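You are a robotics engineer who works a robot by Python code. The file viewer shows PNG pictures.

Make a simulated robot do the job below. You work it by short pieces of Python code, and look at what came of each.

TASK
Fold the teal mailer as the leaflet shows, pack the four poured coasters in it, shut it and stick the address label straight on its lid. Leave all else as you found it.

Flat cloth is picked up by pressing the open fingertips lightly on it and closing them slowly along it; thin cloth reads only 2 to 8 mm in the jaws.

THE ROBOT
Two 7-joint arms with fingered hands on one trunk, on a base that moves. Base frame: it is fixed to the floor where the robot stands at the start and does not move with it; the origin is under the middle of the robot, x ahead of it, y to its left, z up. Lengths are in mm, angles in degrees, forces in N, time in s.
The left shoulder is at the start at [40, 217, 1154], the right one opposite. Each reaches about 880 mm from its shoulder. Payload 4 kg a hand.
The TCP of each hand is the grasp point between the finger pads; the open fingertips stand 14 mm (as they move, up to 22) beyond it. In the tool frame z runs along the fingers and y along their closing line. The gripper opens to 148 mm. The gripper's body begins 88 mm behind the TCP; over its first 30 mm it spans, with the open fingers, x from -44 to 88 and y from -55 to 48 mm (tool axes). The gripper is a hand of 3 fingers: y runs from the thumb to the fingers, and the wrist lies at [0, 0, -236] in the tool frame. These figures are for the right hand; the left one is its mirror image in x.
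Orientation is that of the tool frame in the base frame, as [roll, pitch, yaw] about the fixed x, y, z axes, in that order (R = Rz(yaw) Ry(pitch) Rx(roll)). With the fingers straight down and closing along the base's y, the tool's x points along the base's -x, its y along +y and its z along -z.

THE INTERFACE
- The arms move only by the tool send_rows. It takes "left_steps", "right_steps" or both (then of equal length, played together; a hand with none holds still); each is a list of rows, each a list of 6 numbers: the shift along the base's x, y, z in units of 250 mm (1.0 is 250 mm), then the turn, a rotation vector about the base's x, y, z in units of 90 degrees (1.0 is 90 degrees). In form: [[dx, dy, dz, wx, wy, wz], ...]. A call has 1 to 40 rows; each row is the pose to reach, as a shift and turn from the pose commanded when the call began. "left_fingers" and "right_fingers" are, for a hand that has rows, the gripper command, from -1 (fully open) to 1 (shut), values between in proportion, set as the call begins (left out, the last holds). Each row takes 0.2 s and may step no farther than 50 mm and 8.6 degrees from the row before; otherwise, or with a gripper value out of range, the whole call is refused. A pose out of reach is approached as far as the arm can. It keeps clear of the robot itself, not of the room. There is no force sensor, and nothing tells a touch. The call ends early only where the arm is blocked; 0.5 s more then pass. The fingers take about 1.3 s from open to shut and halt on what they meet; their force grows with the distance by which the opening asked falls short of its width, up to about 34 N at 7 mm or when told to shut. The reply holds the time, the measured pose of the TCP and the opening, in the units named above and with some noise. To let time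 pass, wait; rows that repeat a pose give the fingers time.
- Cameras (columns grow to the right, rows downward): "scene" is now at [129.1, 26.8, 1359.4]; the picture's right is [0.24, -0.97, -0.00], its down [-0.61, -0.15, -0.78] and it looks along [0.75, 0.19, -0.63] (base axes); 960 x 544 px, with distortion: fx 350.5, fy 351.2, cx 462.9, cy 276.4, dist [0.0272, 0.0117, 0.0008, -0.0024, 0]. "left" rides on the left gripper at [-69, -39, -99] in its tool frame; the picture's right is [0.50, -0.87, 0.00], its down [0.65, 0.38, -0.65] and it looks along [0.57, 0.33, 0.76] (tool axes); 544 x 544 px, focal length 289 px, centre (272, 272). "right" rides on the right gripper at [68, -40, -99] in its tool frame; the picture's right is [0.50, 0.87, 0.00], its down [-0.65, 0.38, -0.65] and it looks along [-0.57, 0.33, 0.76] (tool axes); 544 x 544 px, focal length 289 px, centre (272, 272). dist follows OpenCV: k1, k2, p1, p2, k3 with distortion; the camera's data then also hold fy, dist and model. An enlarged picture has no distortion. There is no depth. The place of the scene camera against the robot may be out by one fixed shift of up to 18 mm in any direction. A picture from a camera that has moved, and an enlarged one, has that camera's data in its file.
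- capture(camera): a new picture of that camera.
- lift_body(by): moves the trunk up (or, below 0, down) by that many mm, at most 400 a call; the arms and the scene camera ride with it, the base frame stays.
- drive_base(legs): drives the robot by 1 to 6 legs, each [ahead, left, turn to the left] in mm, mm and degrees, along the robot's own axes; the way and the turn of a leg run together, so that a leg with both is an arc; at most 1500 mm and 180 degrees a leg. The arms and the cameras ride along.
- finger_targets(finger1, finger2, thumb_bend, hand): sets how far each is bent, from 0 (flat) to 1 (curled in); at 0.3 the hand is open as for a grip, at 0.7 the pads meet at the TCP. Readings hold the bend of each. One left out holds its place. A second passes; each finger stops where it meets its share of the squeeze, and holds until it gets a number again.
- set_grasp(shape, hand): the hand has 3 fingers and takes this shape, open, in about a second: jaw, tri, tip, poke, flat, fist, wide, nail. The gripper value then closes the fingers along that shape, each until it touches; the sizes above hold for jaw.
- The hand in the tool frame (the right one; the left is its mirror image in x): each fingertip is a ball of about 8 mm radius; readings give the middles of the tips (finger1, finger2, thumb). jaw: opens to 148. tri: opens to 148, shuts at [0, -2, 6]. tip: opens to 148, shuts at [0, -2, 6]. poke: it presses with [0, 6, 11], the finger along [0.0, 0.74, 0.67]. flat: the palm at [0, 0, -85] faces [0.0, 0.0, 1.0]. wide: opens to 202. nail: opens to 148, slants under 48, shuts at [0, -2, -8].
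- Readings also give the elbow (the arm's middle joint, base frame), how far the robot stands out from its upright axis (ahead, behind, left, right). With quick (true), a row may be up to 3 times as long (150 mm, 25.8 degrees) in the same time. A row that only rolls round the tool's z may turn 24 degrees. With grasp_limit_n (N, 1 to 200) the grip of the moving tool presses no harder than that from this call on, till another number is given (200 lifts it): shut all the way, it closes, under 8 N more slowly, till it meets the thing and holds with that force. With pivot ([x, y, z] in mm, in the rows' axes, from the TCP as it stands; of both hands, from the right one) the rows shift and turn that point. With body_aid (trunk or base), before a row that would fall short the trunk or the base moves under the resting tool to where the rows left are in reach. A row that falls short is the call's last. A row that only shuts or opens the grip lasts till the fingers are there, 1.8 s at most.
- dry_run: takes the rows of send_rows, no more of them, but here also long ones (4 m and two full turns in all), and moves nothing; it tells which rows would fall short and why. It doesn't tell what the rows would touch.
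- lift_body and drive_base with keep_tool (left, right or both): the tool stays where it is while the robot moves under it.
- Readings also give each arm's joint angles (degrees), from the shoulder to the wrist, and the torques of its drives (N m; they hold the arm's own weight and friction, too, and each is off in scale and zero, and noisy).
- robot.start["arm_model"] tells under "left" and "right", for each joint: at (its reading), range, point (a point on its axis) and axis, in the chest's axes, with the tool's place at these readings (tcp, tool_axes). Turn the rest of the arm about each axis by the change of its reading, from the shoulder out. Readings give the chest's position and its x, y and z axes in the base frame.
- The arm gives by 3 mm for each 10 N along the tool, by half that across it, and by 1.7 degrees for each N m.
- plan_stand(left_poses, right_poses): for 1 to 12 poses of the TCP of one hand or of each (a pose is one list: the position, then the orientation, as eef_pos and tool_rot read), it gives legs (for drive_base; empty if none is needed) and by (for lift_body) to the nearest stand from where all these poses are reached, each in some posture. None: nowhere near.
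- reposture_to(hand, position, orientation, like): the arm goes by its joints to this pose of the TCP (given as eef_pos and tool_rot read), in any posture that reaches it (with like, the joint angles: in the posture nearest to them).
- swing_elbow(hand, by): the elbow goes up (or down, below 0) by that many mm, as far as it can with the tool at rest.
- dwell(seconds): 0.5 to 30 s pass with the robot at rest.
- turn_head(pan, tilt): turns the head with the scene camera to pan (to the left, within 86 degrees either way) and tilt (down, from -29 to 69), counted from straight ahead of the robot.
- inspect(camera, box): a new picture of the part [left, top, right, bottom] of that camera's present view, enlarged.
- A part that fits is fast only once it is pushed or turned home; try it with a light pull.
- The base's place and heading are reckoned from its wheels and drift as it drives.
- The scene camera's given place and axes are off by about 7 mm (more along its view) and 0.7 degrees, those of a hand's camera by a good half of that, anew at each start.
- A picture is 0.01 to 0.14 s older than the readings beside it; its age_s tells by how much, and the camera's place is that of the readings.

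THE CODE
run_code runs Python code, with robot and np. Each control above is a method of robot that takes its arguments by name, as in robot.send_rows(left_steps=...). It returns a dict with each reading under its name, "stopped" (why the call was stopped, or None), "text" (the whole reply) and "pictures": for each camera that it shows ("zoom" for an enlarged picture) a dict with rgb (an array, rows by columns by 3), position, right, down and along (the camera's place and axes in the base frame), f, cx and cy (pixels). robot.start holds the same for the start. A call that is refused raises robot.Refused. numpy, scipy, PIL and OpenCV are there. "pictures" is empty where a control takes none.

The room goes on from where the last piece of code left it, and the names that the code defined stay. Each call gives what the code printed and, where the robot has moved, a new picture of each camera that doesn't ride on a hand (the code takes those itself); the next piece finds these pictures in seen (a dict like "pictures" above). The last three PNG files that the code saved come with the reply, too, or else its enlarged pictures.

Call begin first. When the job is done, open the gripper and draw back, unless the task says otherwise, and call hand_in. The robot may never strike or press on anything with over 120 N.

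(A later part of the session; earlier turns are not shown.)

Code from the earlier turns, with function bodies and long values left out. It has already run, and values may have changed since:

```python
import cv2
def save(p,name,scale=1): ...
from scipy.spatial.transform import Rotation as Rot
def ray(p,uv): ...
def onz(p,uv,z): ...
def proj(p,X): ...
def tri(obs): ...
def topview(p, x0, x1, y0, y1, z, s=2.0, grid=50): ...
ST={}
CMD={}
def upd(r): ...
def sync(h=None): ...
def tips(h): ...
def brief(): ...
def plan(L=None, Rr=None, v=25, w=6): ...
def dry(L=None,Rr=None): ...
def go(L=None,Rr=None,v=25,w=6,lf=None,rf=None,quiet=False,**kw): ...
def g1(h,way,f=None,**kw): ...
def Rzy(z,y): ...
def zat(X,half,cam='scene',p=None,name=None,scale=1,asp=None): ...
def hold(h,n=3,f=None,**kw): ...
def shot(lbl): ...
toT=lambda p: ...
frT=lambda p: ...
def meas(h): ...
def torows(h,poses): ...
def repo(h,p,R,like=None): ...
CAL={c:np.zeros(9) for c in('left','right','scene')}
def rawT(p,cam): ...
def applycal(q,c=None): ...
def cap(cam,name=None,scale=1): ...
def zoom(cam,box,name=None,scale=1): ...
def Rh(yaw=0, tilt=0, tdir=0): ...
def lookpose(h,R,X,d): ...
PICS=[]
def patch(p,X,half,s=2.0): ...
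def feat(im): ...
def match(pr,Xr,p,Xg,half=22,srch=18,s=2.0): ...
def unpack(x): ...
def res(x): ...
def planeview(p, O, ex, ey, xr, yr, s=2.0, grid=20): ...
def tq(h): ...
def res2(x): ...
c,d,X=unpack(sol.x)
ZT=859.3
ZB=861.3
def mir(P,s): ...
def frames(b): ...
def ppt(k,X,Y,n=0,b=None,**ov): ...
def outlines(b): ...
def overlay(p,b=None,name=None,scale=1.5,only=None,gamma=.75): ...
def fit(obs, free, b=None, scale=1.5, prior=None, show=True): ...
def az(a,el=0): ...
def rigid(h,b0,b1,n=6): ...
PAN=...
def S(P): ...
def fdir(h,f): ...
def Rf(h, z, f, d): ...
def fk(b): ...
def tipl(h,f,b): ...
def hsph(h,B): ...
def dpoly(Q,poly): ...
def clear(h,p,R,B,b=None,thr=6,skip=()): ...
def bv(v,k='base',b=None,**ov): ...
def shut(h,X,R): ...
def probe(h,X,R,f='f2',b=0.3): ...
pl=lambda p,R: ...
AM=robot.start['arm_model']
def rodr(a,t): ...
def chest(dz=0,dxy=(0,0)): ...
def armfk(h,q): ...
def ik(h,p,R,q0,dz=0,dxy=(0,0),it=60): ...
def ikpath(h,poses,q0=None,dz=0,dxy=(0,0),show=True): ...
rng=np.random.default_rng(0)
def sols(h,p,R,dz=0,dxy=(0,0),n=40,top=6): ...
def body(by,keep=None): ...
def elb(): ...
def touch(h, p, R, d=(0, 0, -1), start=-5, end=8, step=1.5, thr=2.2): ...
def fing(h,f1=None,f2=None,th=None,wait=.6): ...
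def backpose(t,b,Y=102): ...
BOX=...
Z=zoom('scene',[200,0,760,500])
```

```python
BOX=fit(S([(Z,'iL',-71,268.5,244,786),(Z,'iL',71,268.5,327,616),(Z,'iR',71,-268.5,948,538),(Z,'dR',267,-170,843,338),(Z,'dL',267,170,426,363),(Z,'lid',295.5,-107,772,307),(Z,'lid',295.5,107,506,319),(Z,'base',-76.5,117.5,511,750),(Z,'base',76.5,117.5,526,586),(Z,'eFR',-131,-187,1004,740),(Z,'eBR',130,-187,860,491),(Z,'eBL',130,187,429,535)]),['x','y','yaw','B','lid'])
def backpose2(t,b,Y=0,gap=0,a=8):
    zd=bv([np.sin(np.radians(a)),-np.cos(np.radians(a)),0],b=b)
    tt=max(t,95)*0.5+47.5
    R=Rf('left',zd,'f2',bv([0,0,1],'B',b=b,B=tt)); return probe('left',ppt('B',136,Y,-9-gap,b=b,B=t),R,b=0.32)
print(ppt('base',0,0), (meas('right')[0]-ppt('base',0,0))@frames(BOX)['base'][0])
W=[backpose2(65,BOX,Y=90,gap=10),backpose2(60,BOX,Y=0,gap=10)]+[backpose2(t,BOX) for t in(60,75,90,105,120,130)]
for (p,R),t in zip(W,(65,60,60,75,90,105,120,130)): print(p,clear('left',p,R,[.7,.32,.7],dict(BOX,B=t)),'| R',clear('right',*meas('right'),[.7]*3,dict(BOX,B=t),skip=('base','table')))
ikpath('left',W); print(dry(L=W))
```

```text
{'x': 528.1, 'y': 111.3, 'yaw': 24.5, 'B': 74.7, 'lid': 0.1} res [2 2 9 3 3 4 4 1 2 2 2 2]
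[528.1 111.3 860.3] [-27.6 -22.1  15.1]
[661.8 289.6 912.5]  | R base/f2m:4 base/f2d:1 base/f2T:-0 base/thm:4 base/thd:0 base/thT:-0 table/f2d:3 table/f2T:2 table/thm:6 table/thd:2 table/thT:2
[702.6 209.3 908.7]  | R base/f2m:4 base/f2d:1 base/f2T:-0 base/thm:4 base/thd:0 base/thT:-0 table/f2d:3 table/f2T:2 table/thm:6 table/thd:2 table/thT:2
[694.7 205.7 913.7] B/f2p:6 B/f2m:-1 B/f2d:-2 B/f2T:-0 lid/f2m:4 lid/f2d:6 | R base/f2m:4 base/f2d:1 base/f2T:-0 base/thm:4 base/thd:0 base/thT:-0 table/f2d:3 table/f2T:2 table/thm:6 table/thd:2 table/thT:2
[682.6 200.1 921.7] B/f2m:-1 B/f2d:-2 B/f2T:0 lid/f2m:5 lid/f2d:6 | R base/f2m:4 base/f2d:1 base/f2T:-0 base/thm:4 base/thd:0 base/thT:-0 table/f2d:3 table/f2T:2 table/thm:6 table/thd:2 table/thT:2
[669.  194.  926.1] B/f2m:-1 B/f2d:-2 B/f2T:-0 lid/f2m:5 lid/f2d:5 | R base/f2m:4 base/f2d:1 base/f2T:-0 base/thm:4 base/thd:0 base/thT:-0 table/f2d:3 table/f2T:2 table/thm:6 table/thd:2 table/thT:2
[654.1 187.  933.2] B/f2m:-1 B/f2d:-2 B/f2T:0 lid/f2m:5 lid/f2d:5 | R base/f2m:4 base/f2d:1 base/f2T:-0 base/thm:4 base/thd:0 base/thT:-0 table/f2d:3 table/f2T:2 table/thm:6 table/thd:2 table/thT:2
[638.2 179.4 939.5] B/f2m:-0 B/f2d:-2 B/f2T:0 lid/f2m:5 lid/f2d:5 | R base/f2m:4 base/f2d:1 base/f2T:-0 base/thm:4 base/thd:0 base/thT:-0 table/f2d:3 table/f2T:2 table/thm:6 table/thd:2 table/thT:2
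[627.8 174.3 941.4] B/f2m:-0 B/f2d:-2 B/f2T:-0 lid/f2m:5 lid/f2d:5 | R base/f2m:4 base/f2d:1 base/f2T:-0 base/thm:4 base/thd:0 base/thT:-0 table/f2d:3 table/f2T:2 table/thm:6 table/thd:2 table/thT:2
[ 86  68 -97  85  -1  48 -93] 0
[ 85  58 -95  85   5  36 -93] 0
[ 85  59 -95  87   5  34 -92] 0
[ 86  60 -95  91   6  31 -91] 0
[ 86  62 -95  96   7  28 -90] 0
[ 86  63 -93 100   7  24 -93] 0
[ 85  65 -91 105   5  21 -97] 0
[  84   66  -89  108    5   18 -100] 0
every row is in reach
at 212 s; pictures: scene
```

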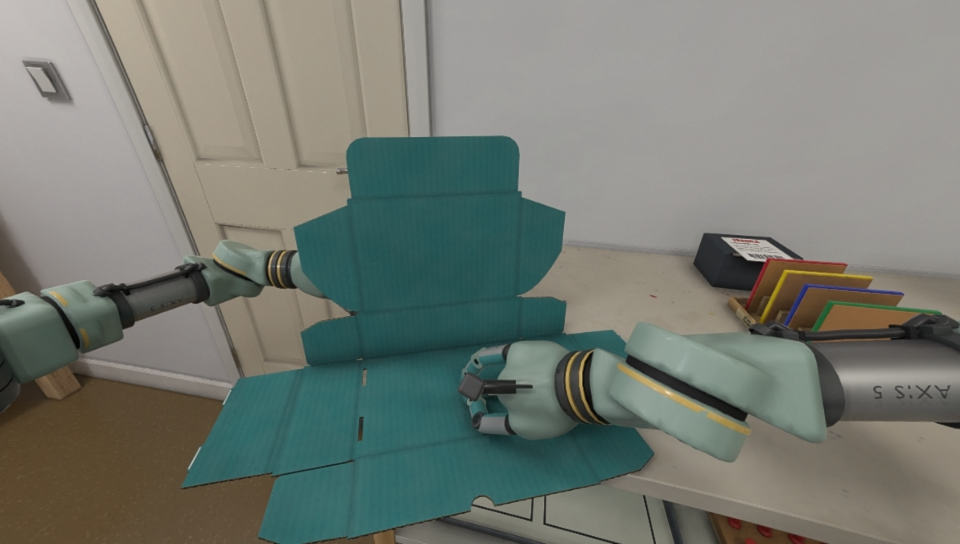

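```python
def backpose2(t,b,Y=-18,gap=0,a=-8,X=172):
    zd=bv([np.sin(np.radians(a)),-np.cos(np.radians(a)),0],b=b)
    tt=np.interp(t,[40,90,130],[92,100,120])
    R=Rf('left',zd,'f2',bv([0,0,1],'B',b=b,B=tt)); return probe('left',ppt('B',X,Y,-9-gap,b=b,B=t),R,b=0.32)
W=[backpose2(62,BOX,Y=100,X=145,gap=3),backpose2(48,BOX,Y=95,gap=8),backpose2(48,BOX,gap=8)]
for (p,R),t in zip(W,(62,48,48)): print(p,clear('left',p,R,[.7,.32,.7],dict(BOX,B=t),thr=10))
print(dry(L=W+[backpose2(t,BOX) for t in(70,90,120)]))
go(L=W,v=12,quiet=True)
go(L=[backpose2(t,BOX) for t in range(50,116,5)],v=9); hold('left',3); print(tq('right'))
BOX['B']=112
Z=zoom('scene',[150,60,750,544]); overlay(Z,name='a.png');
```

```text
[668.4 279.8 922.2] B/f2d:3 B/f2T:3 lid/f2d:4 lid/f2T:4 eBL/f2m:9 eBL/f2d:5 dL/f2m:9 dL/f2d:4 dL/f2T:6
[701.3 289.2 924. ] lid/f2d:8 lid/f2T:8 dL/f2d:9
[748.2 186.4 924. ] lid/f2d:8 lid/f2T:8
every row is in reach
L [642.4 141.4 979.9] err [-1.8  1.5 -0.4] 0.4deg gap 0.0 J [ 89  56 -89  92 -12  44 -94]
R [512.4  79.9 875.4] err [-0.1  1.7  5. ] 0.7deg gap 0.0 J [ 102   27  -96  129 -144   56  -72]
[11.8 -0.1  1.6 -1.8  0.6  0.9 -0.1]
at 223 s; pictures: scene, a.png
```

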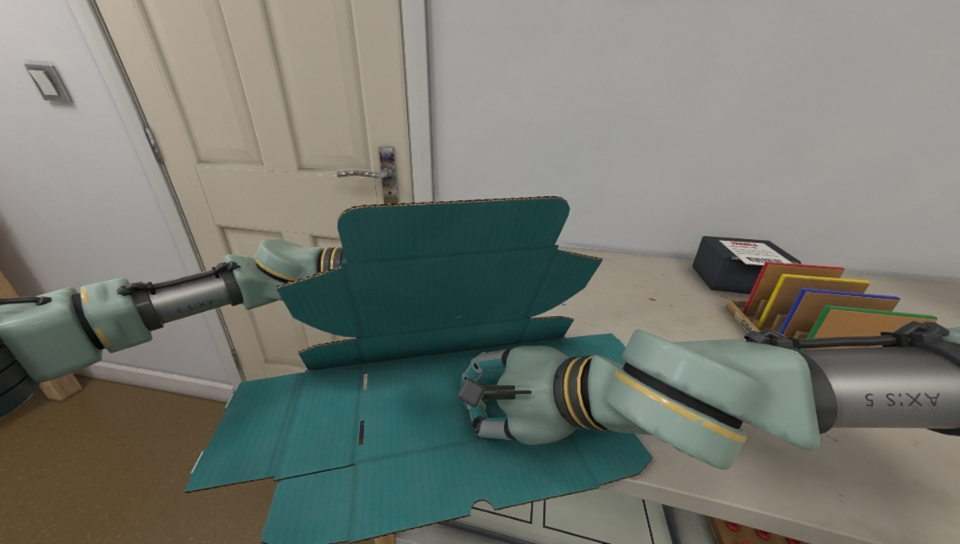

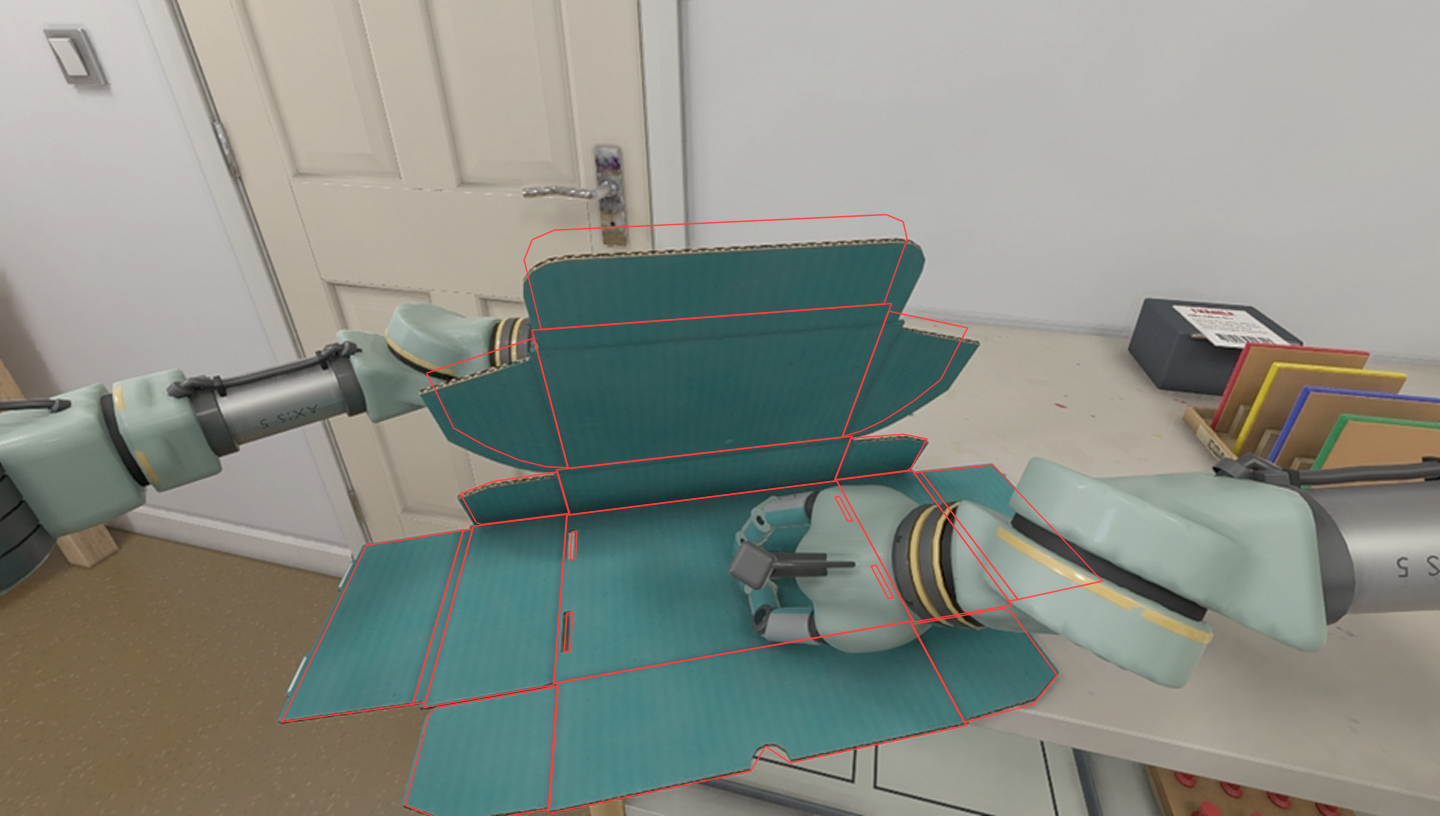

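```python
go(L=[backpose2(t,BOX) for t in range(110,69,-10)],v=12); upd(robot.dwell(seconds=2))
BOX['B']=88
Z=zoom('scene',[150,60,750,544]); overlay(Z,name='a.png'); Lp=cap('left'); overlay(Lp,name='b.png');
```

```text
L [712.4 173.8 956.6] err [-3.4  2.1  0.9] 0.5deg gap 0.0 J [ 89  47 -94  66 -12  64 -90]
R [512.5  79.9 875.4] err [0.  1.6 5. ] 0.7deg gap 0.0 J [ 102   27  -97  129 -145   56  -71]
at 228 s; pictures: scene, a.png, b.png
```

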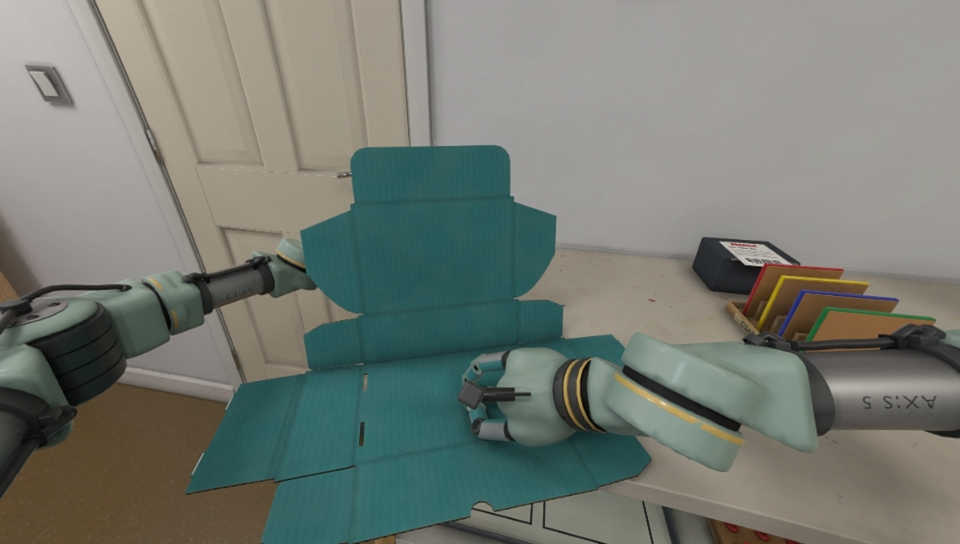

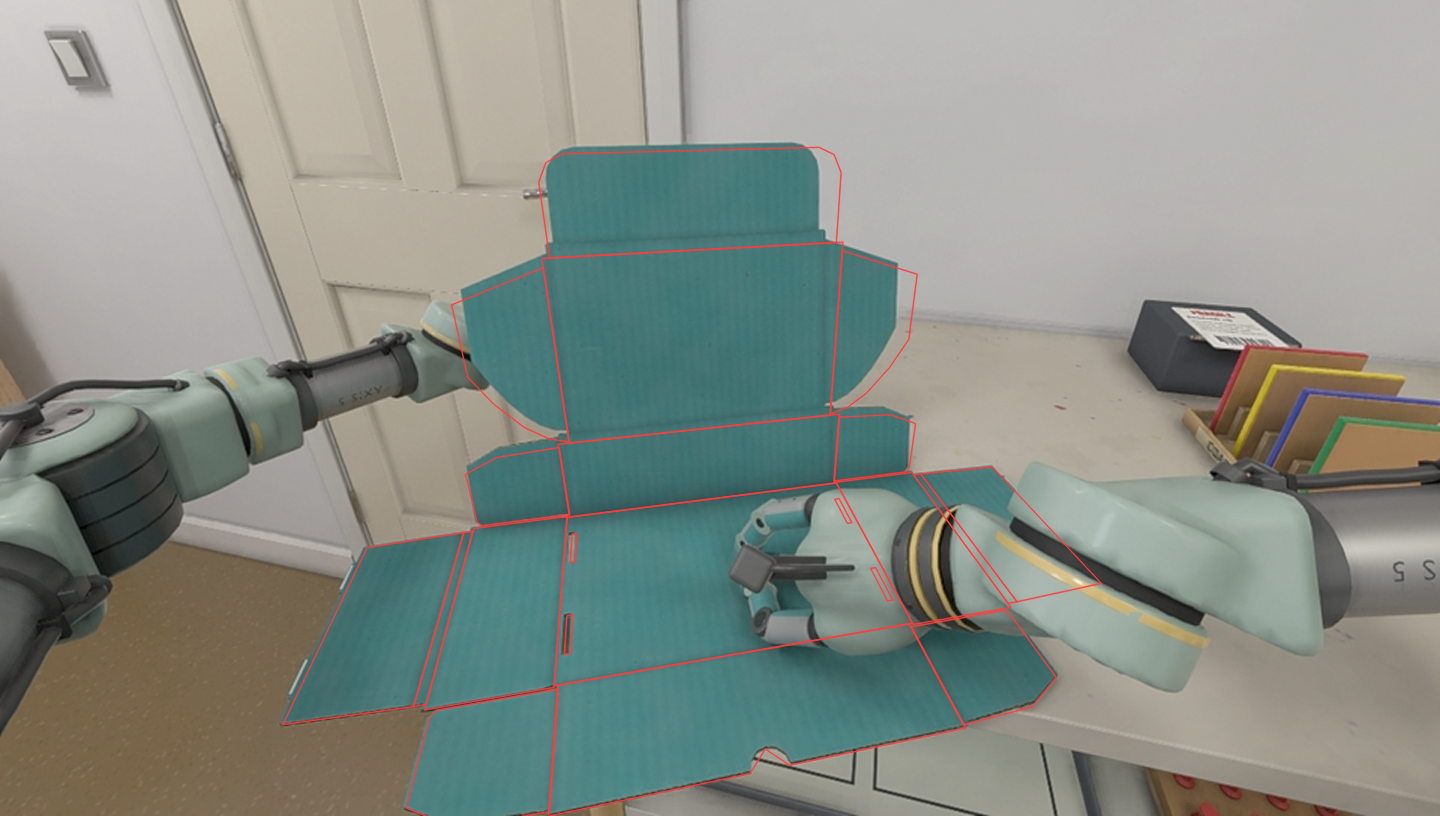

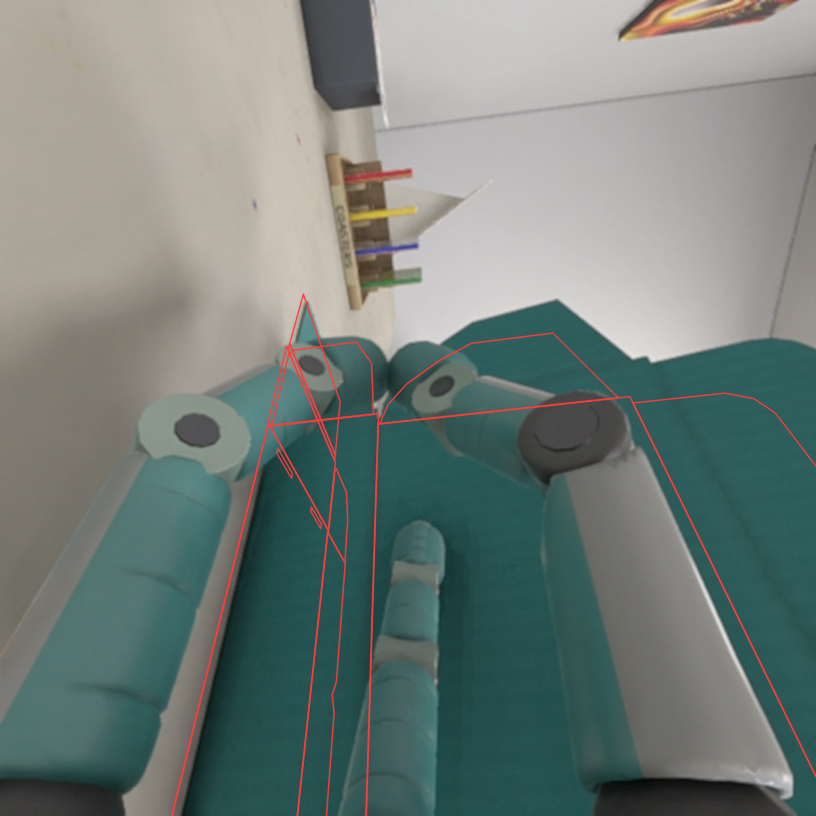

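```python
BOX=fit(S([(Z,'dR',267,-170,897,264),(Z,'dL',267,170,461,290),(Z,'lid',295.5,-107,824,230),(Z,'lid',295.5,107,546,244),(Z,'eBR',130,-187,910,417),(Z,'eBL',130,187,467,466),(Lp,'dR',267,-170,557,299),(Lp,'lid',295.5,-107,647,358)]),['B','lid'])
go(L=[backpose2(t,BOX) for t in list(range(75,126,5))+[128]],v=10,quiet=True); hold('left',4)
Lq=cap('left')
go(L=[backpose2(t,BOX) for t in range(120,69,-10)],v=12,quiet=True); upd(robot.dwell(seconds=2))
BOX['B']=90;BOX['lid']=0
Z=zoom('scene',[150,60,750,544]); overlay(Z,name='a.png'); Lp=cap('left'); overlay(Lp,name='b.png');
```

```text
{'B': 77.7, 'lid': 2.7} res [4 4 6 5 2 2 4 8]
at 236 s; pictures: scene, a.png, b.png
```

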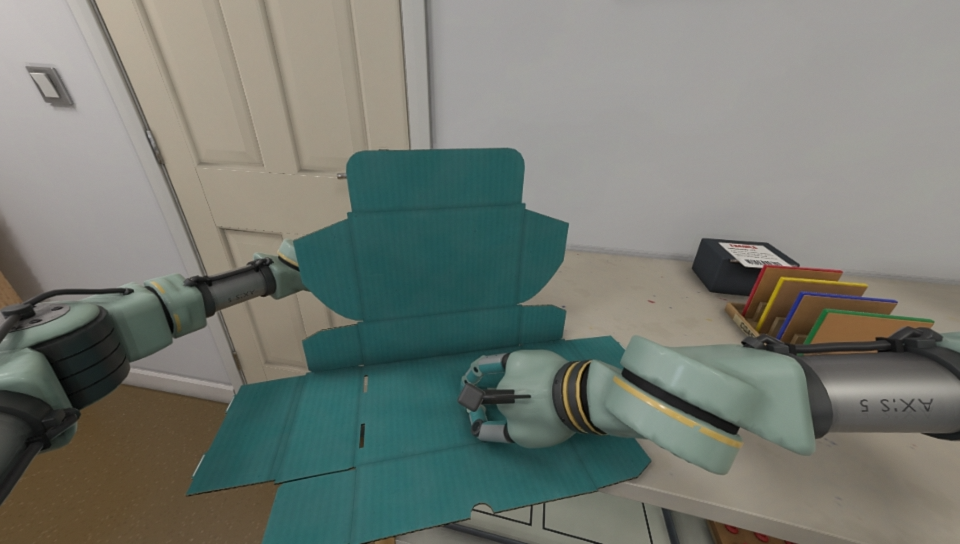

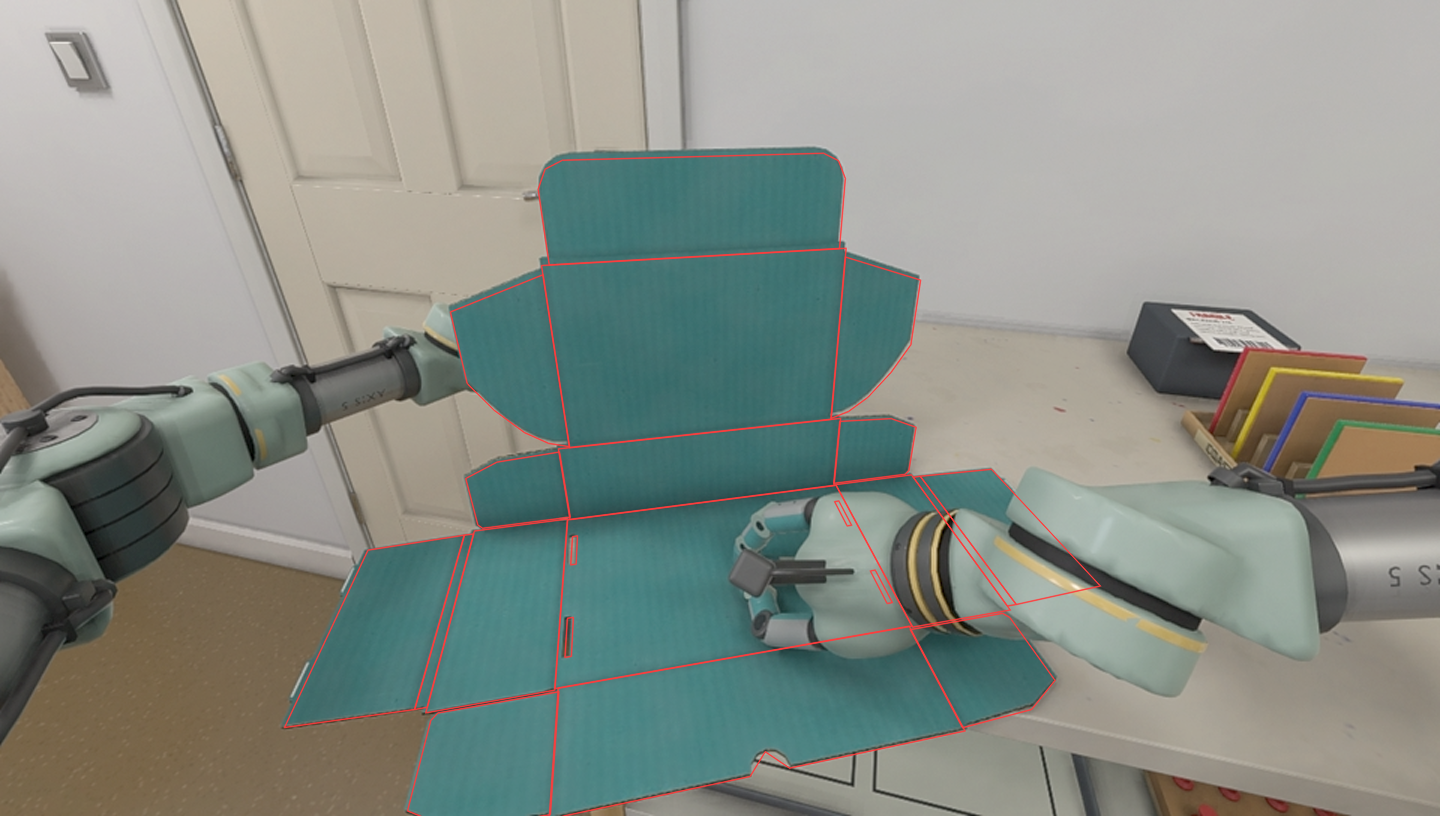

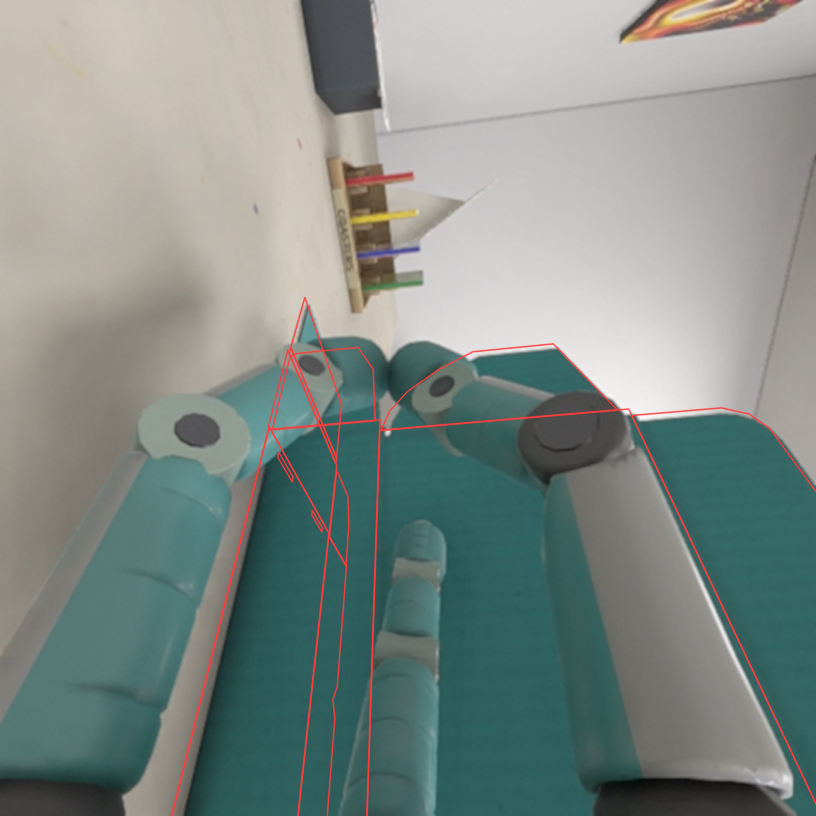

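```python
go(L=[(CMD['left'][0]+bv([0,200,20]),None),([560,420,1000],Rf('left',az(-50,-25),'f2',[-1,-.5,0]))],v=25)
go(Rr=[(CMD['right'][0]+[0,0,30],None)],v=15,quiet=True)
RH=Rf('right',az(BOX['yaw']+80,-45),'f1',[0,0,1]); PH=shut('right',ppt('base',22,-5,9),RH)
print(clear('right',*PH,[.7]*3,dict(BOX,F=130),skip=('table',),thr=8))
body(150,'right')
print(dry(Rr=[(PH[0]+[0,0,25],RH),PH])); elb()
def frontpose(t,b,gap=0,Y=-5):
    a=np.interp(t,[0,40,130],[5,5,15]); pit=np.interp(t,[0,30,90,130],[0,0,30,35])
    zd=bv(az(-90+a,-pit),b=b)
    tt=np.interp(t,[0,90,130],[0,80,105])
    R=Rf('left',zd,'f2',bv([0,0,1],'F',b=b,F=tt)); return probe('left',ppt('F',-129,Y,-9-gap,b=b,F=t),R,b=0.32)
for t in(0,20,45,70,90,110,130):
    p,R=frontpose(t,BOX); print(t,p,clear('left',p,R,[.7,.32,.7],dict(BOX,F=t)))
sols('left',*frontpose(0,BOX),n=20);sols('left',*frontpose(90,BOX),n=20);
```

```text
L [559.3 420.9 999.4] err [-0.7  0.9 -0.6] 0.2deg gap 0.0 J [111  86 -92  91 -62  73 -45]
R [512.7  79.9 875.3] err [0.3 1.7 4.9] 0.7deg gap 0.0 J [ 101   27  -97  129 -146   56  -71]
base/f1T:5 base/f2m:5 base/f2d:-1 base/f2T:-2 base/thm:5 base/thd:-1 base/thT:-2 F/thp:-5 F/palm:2 table/f1T:7 table/f2m:7 table/f2d:1 table/f2T:-0 table/thm:7 table/thd:1 table/thT:-0
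None [] [-311.0, 195.0]
L [ 559.2  421.5 1148.9] err [0. 0. 0.] 0.0deg gap 0.0 J [108  86 -88  91 -63  73 -44]
R [512.9  79.2 900.4] err [ 0.4  1.  -0. ] 0.2deg gap 0.0 J [  76   28  -94  126 -164   61  -81]
right hand would fall short: row 1, 2 (row 1: joint 7 at its end (1 is at the shoulder); short by 8.0 mm and 7.0 degrees; another posture of the arm reaches the last pose; with body_aid the robot looks for a place from which the rows are in reach)
elbows [ 155.4  577.4 1155.7] [ 422.6 -358.6 1054.1]
0 [409.8  58.5 773. ] F/f2m:3 F/f2d:-0 F/f2T:0
20 [389.2  46.8 795. ] F/f2m:4 F/f2d:-0 F/f2T:0
45 [370.6  43.8 831.8] F/f2m:2 F/f2d:-1 F/f2T:0
70 [368.5  42.3 872.6] F/f2m:3 F/f2d:-0 F/f2T:0
90 [381.2  39.4 898.8] F/f2d:1 F/f2T:-0
110 [401.2  38.2 909.8] F/f2d:2 F/f2T:-0
130 [422.8  37.4 914. ] F/f2d:4 F/f2T:0
  m32 [  32   52  -95  112 -105  -38  101] elbow [229 487 927]
  m32 [ 11  50 -67 112  30  23 -71] elbow [163 480 891]
  m32 [ -6  41 -39 112 -36  22  -9] elbow [ 94 443 850]
  m32 [-18  19  -9 112 -90  53  17] elbow [ 24 330 798]
  m24 [ -18    1    8  112 -111   79   12] elbow [ 17 230 781]
  m20 [  54   47 -127  112  -84  -60   99] elbow [306 466 966]
at 244 s; pictures: scene
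```

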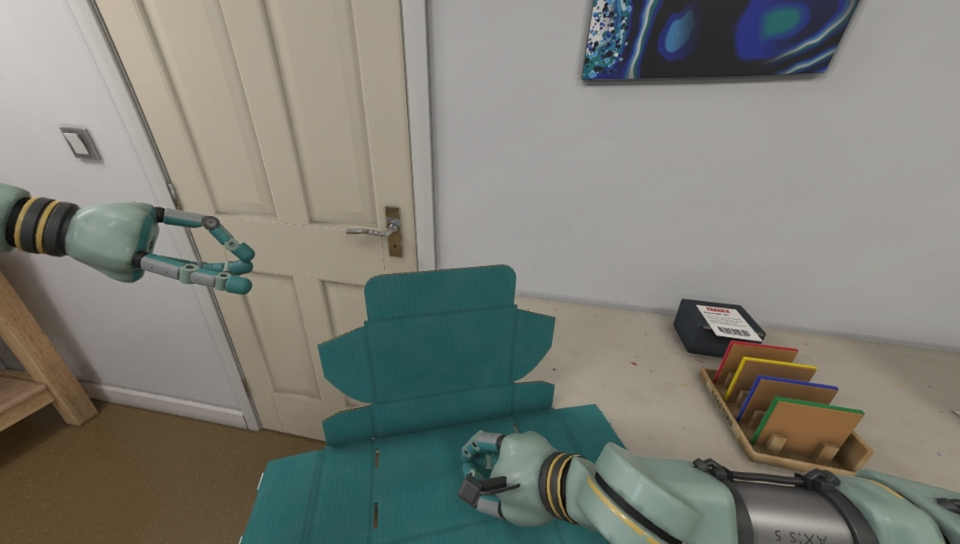

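```python
def psearch(h,poses,dz=0,dxy=(0,0),n=24,top=3,minel=None):
    lim=np.array(AM[h]['range'],float); out=[]; cp,cR=chest(dz,dxy)
    for i in range(n):
        q,e=ik(h,*poses[0],lim[:,0]+(lim[:,1]-lim[:,0])*rng.uniform(.1,.9,7),dz,dxy)
        if e>1 or any(np.abs(q-o[1][0]).max()<20 for o in out): continue
        Q=[q];m=999;els=[]
        for p,R in poses:
            q,e=ik(h,p,R,q,dz,dxy); Q.append(q); m=min(m,np.minimum(q-lim[:,0],lim[:,1]-q).min()-e); els.append(cp+cR@armfk(h,q)[2][3])
        els=np.array(els)
        if minel and els[:,2].min()<minel: continue
        out.append((m,Q,els))
    out.sort(key=lambda o:-o[0])
    for m,Q,els in out[:top]: print('  m%.0f'%m,np.round(Q[0]).astype(int),'->',np.round(Q[-1]).astype(int),'elbow',np.round(els[0]).astype(int),np.round(els[-1]).astype(int))
    return out
RH=Rf('right',az(BOX['yaw']+85,-50),'f1',[0,0,1]); PH=shut('right',ppt('base',24,-5,9),RH)
print(clear('right',*PH,[.7]*3,dict(BOX,F=130),skip=('table','base'),thr=8))
FP=[frontpose(t,BOX) for t in(0,20,45,70,90,110,130)]
for dxy in((-100,0),(-150,40)):
    print(dxy); psearch('left',FP,dxy=dxy,minel=900); print(' right'); psearch('right',[PH],dxy=dxy,minel=1000)
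```

```text
base/f1T:4 base/f2m:8 base/f2d:0 base/f2T:-2 base/thm:8 base/thd:0 base/thT:-2 F/thp:3 table/f1T:6 table/f2d:2 table/f2T:-0 table/thd:2 table/thT:-0
(-100, 0)
  m2 [  53   45 -112   98   57   47  -89] -> [ 112   33 -141  134  162   45  -45] elbow [216 454 962] [ 305  396 1234]
 right
  m16 [ 81  -6 -84  25 147 -94   4] -> [ 81  -6 -84  25 147 -94   4] elbow [ 352 -148 1085] [ 352 -148 1085]
  m16 [ 79  -7 -77  25 -97  96 128] -> [ 79  -7 -77  25 -97  96 128] elbow [ 351 -147 1080] [ 351 -147 1080]
  m15 [  76   -8  -57   25  124 -103    9] -> [  76   -8  -57   25  124 -103    9] elbow [ 348 -140 1068] [ 348 -140 1068]
(-150, 40)
  m15 [  48   39  -98   90 -109  -37  122] -> [  91   37 -110  123   38  -44  116] elbow [175 460 933] [ 261  450 1132]
  m10 [  70   29 -137   90  -73  -67  122] -> [ 106   29 -130  123   17  -38  145] elbow [ 252  414 1005] [ 273  414 1209]
  m2 [ 44  39 -90  90  45  32 -70] -> [ 113   22 -142  123  162   38  -33] elbow [160 461 918] [ 276  378 1251]
 right
at 244 s; pictures: none, as the robot has not moved
```

```python
go(Rr=[(CMD['right'][0]+[-20,-60,90],None)],v=20,quiet=True)
def drive(legs,keep=None):
    a=dict(legs=legs)
    if keep:a['keep_tool']=keep
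    r=upd(robot.drive_base(**a)); odd=[l for l in r['text'].split('\n') if 'reach' in l or 'short' in l or 'block' in l or 'bump' in l]
    upd(robot.dwell(seconds=.7))
    for h in CMD:
        if keep not in(h,'both'): sync(h)
    xyh=ST['robot x, y, heading']; print(r['stopped'],odd,toT([xyh[0],xyh[1],0]),xyh[2]-21.3); brief()
drive([[-120,30,0]])
upd(robot.turn_head(pan=5,tilt=36))
PAN0=dict(PAN)
def frames(b):
    R=Rot.from_euler('z',b['yaw'],degrees=True).as_matrix(); Fm={'base':(R,np.array([b['x'],b['y'],b.get('z',ZB-1)]))}
    for k,(par,hp,o,_) in PAN.items():
        if par is None: continue
        Rp,tp=Fm[par]; ax=np.array([o[1],-o[0],0.]); Rl=rodr(ax,np.radians(b[k])); hp3=np.array([hp[0],hp[1],1.])
        Fm[k]=(Rp@Rl,tp+Rp@(hp3-Rl@hp3))
    return Fm
def marks(im,p,scale=1.5):
    for X in TL.values():
        if (X-p['position'])@p['along']>20:
            u,v=(proj(p,X)[0]+.5)*scale-.5; cv2.drawMarker(im,(int(u),int(v)),(255,255,0),cv2.MARKER_TILTED_CROSS,9,1)
    return im
TL={'corner':np.array([456,221,ZT]),'blue':np.array([922.9,142.2,ZT])}
for k,uv in dict(back=(373,139)).items(): print(onz(applycal(rawT(robot.start['pictures']['scene'],'scene')),(331,216),ZT))
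P=cap('scene'); Z=zat(ppt('base',60,-60,40),150,p=P); save(marks(overlay(Z),Z),'a.png')
save(topview(applycal(PICS[12],CAL['scene']+np.r_[d[12],0,0,0]),440,1070,-480,260,ZT,1.5),'b.png')
```

```text
None [] [-60.4  29.6   0. ] -0.1999999999999993
L [ 440.1  454.  1150.2] err [0. 0. 0.] 0.0deg gap 0.0 J [108  86 -88  91 -63  73 -44]
R [373.1  50.2 991.6] err [0. 0. 0.] 0.0deg gap 0.0 J [  88   38  -88  138 -148   63  -83]
[1066.   225.   859.3]
at 250 s; pictures: scene, a.png, b.png
```

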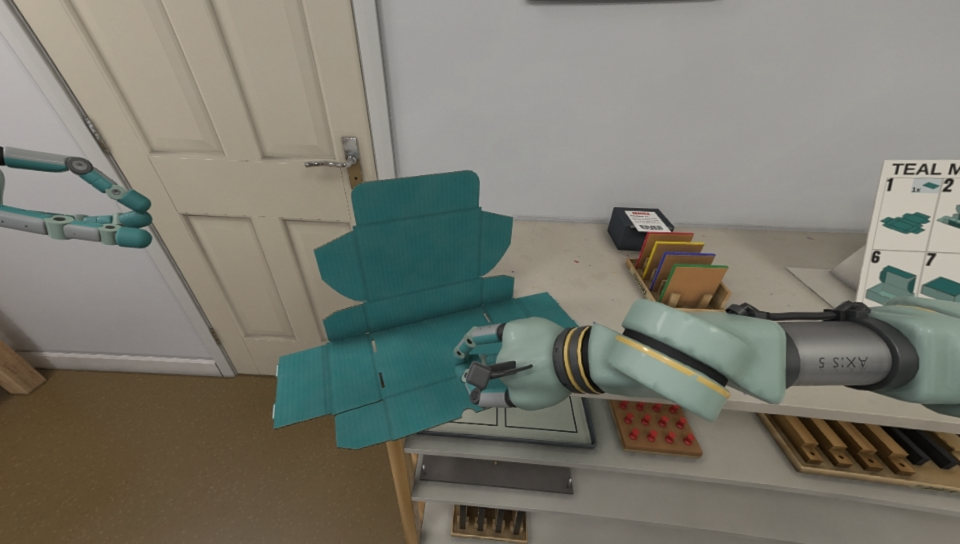

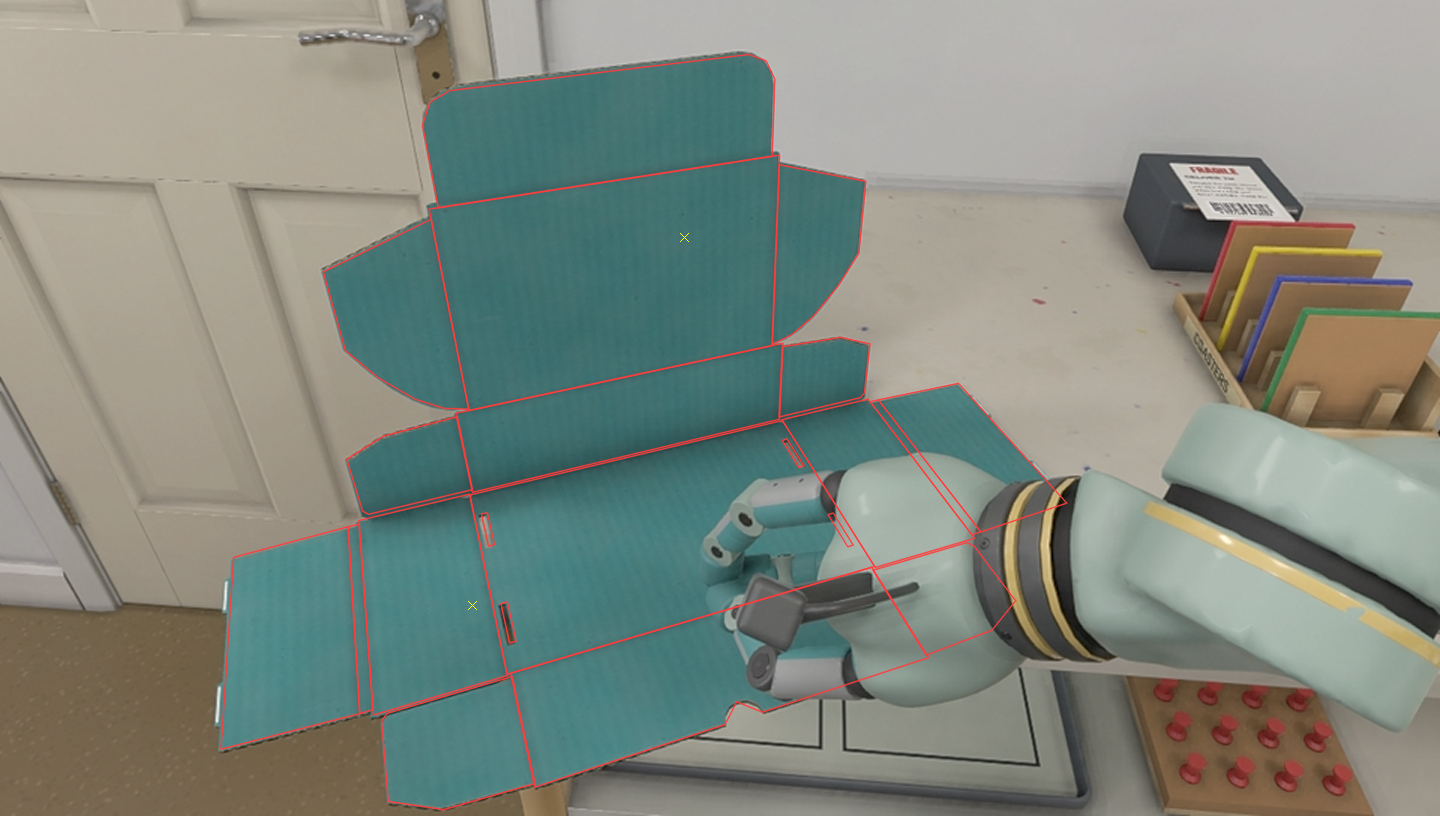

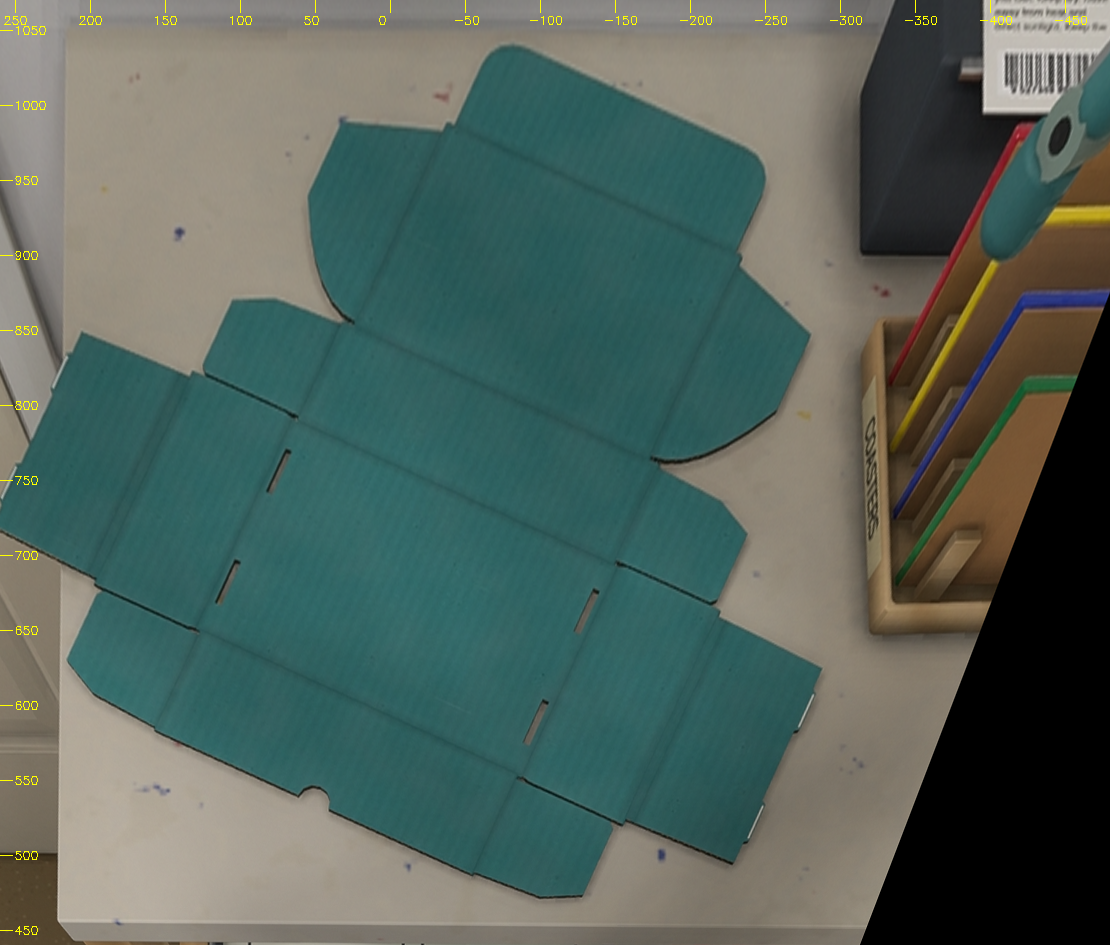

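```python
upd(robot.set_grasp(shape='jaw',hand='left'))
dL=bv(az(-75)); R=Rzy(dL,[0,0,-1]); Gp=ppt('iL',-5,250)+[0,0,-1.5]-dL*4; pre=Gp-dL*60
way=[(pre+[0,30,140],R),(pre,R)]
print(dry(L=way+[(Gp,R)]))
q,e=ik('right',[470,-120,1020],Rf('right',az(70,-50),'f1',[0,0,1]),[98,27,-88,117,96,-58,101]); print(q,e)
if go(L=way,lf=0.35,v=30,w=7):
    go(L=[(Gp,R)],v=15,quiet=True)
    hold('left',6,f=1,grasp_limit_n=30); brief(); print(ST['left_fingertips'])
    w=rigid('left',(BOX['x'],BOX['y'],BOX['yaw']),(514,62,-1),8); print(dry(L=w))
```

```text
every row is in reach
[ 95.5  52.5 -86.5 103.3 128.4 -69.5  57. ] 0.1911116183368395
L [378.4 383.7 856.7] err [-0.7 -2.4 -2.1] 0.3deg gap 48.1 J [  46   80  -96   94   21   64 -173]
R [373.3  50.1 991.2] err [ 0.2 -0.1 -0.4] 0.0deg gap 0.0 J [  88   38  -88  137 -148   63  -83]
L [416.6 338.4 856.7] err [-0.8 -1.4 -2.1] 0.3deg gap 3.9 J [  48   75  -93   96   26   54 -172]
R [373.3  49.9 991.4] err [ 0.2 -0.3 -0.2] 0.2deg gap 0.0 J [  88   38  -88  137 -148   63  -83]
[[-4.9, 3.6, 5.5], [5.4, 4.8, 4.0], [0.4, -8.3, 4.6]]
every row is in reach
at 258 s; pictures: scene
```

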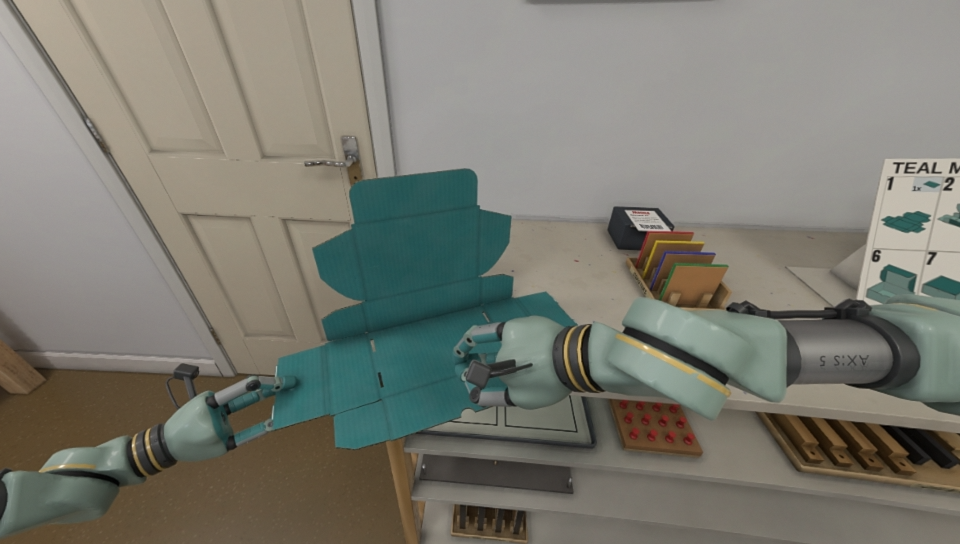

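```python
go(Rr=[([400,-150,1020],None)],v=25,quiet=True)
go(L=w,v=9,w=3)
BOX.update(x=514,y=62,yaw=-1)
RH=Rf('right',az(85,-50),'f1',[0,0,1]); PH=shut('right',ppt('base',24,-5,9),RH)
psearch('right',[(PH[0]+[-40,-200,140],RH),(PH[0]+[0,0,60],RH),PH],minel=1000,top=5)
Z=zoom('scene',[270,130,700,450]); save(marks(overlay(Z),Z),'a.png')
```

```text
L [512.7 314.3 855.8] err [ 0.3 -1.6 -3. ] 0.3deg gap 3.9 J [  62   47  -98   42  -17  100 -154]
R [ 401.1 -149.6 1019.3] err [ 1.1  0.4 -0.7] 0.1deg gap 0.0 J [  95   72  -90  129  -96   46 -135]
  m20 [ 88  47 -75  84 144 -91  38] -> [ 76  21 -79  72 121 -70  37] elbow [ 248 -435 1133] [ 321 -289 1055]
  m13 [100  47 -96  84 151 -79  27] -> [ 86  21 -99  72 134 -56  27] elbow [ 242 -437 1181] [ 329 -291 1107]
  m2 [ 113   45 -118   84  162  -69   15] -> [  95   18 -117   72  151  -46   14] elbow [ 239 -427 1229] [ 333 -276 1153]
  m-41 [110 -21 112  84  39 141  45] -> [100 -21 145  55  60  92  94] elbow [ 313  -83 1243] [ 325  -74 1174]
  m-127 [ 110  -21  112   84  -31 -141  -26] -> [103 -21 145  59 -64 -94 -34] elbow [ 313  -83 1243] [ 323  -74 1188]
at 265 s; pictures: scene, a.png
```

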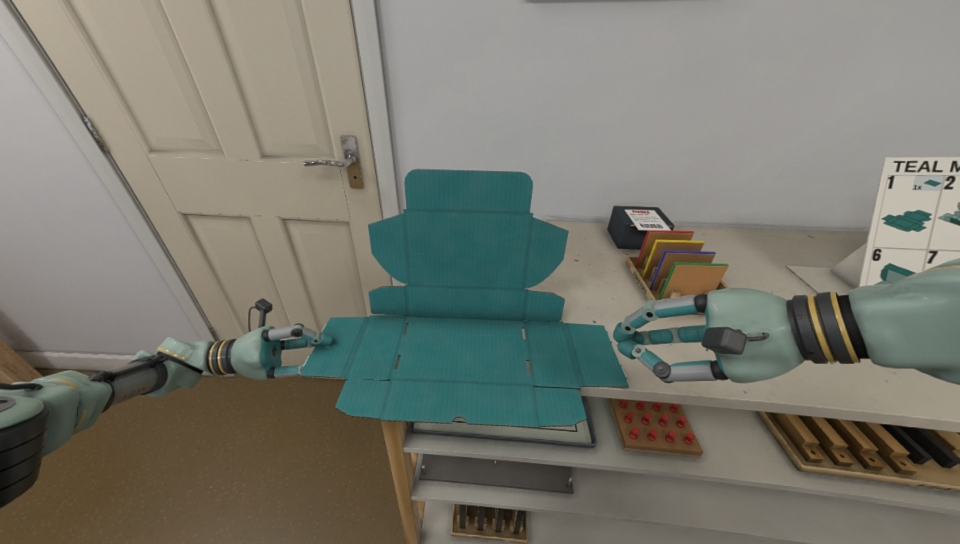

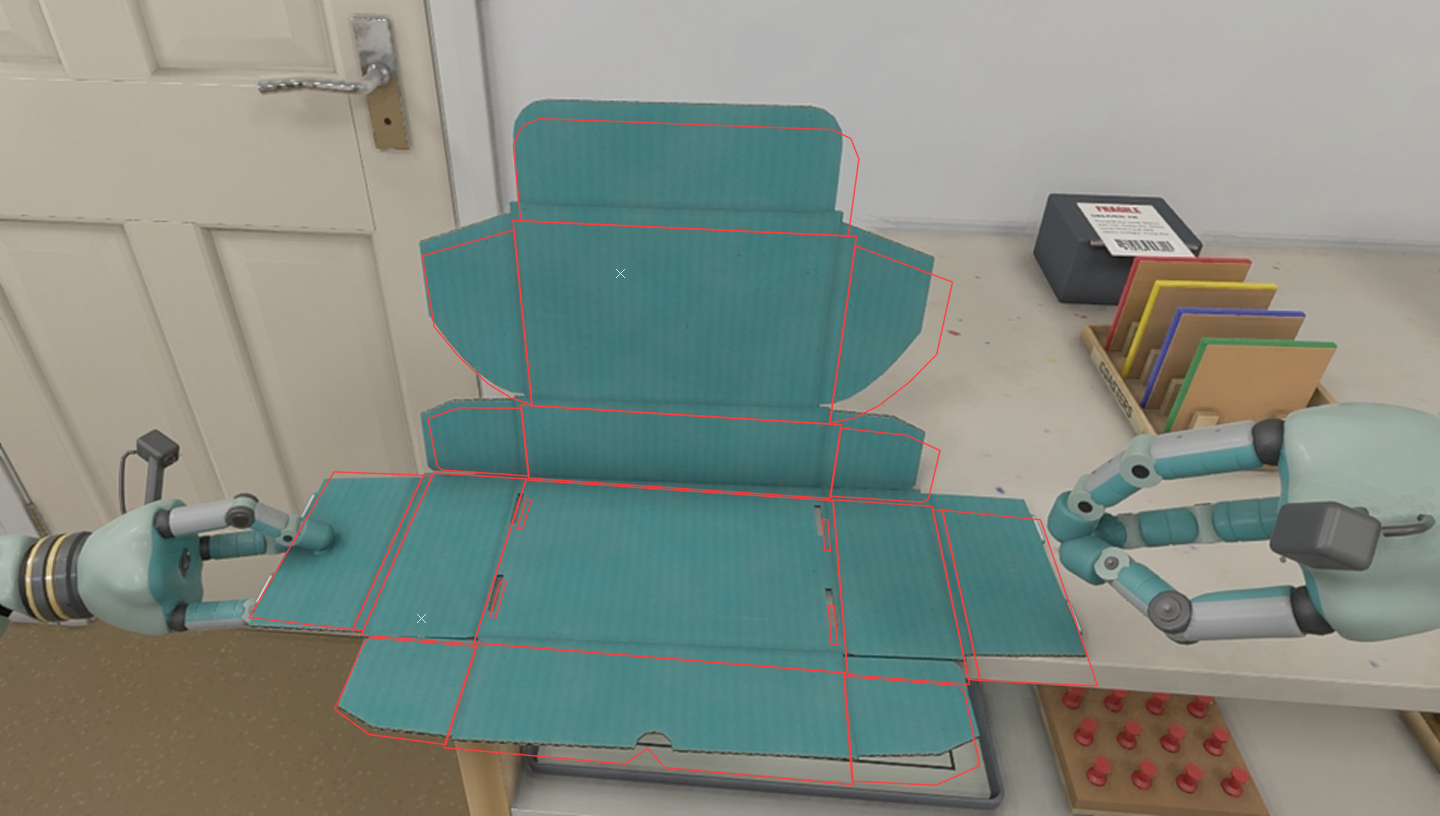

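```python
BOX=fit(S([(Z,'iL',-71,268.5,246,623),(Z,'iR',-71,-268.5,1085,654),(Z,'iR',71,-268.5,1024,500),(Z,'F',-149,115.5,446,738),(Z,'F',-149,-115.5,851,757),(Z,'dR',267,-170,934,258),(Z,'dL',267,170,420,243),(Z,'lid',295.5,-107,842,211),(Z,'lid',295.5,107,510,202),(Z,'base',-76.5,117.5,474,639),(Z,'base',-76.5,-117.5,848,655),(Z,'eBR',130,-187,924,432),(Z,'eBL',130,187,421,412)]),['x','y','yaw','B','lid'])
hold('left',5,f=0.3)
p,R=CMD['left']
go(L=[(p+R.apply([0,0,-55]),None),([400,380,840],Rzy(az(-70),[0,0,-1]))],v=20)
RH=Rf('right',az(BOX['yaw']+85,-50),'f1',[0,0,1]); PH=shut('right',ppt('base',24,-5,9),RH)
repo('right',[470,-150,1020],RH,like=ik('right',[470,-150,1020],RH,[88,47,-75,84,144,-91,38])[0])
print(dry(Rr=[(PH[0]+[0,0,60],RH),PH]))
```

```text
{'x': 523.6, 'y': 65.8, 'yaw': 1.3, 'B': 85.9, 'lid': -1.6} res [5 3 0 4 5 3 1 3 2 3 4 1 1]
L [398.8 378.7 839.5] err [-1.2 -1.3 -0.5] 0.3deg gap 51.7 J [  51   67  -95   68  -10   90 -161]
R [ 401.1 -149.2 1019.4] err [ 1.1  0.8 -0.6] 0.1deg gap 0.0 J [  94   72  -90  128  -96   46 -135]
L [399.3 378.6 839.2] err [-0.7 -1.4 -0.8] 0.3deg gap 51.7 J [  53   67  -98   68   -9   90 -163]
R [ 470.1 -149.6 1019.2] err [ 0.1  0.4 -0.8] 0.1deg gap 0.0 J [ 88  51 -75  92 144 -89  40]
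every row is in reach
at 276 s; pictures: scene
```

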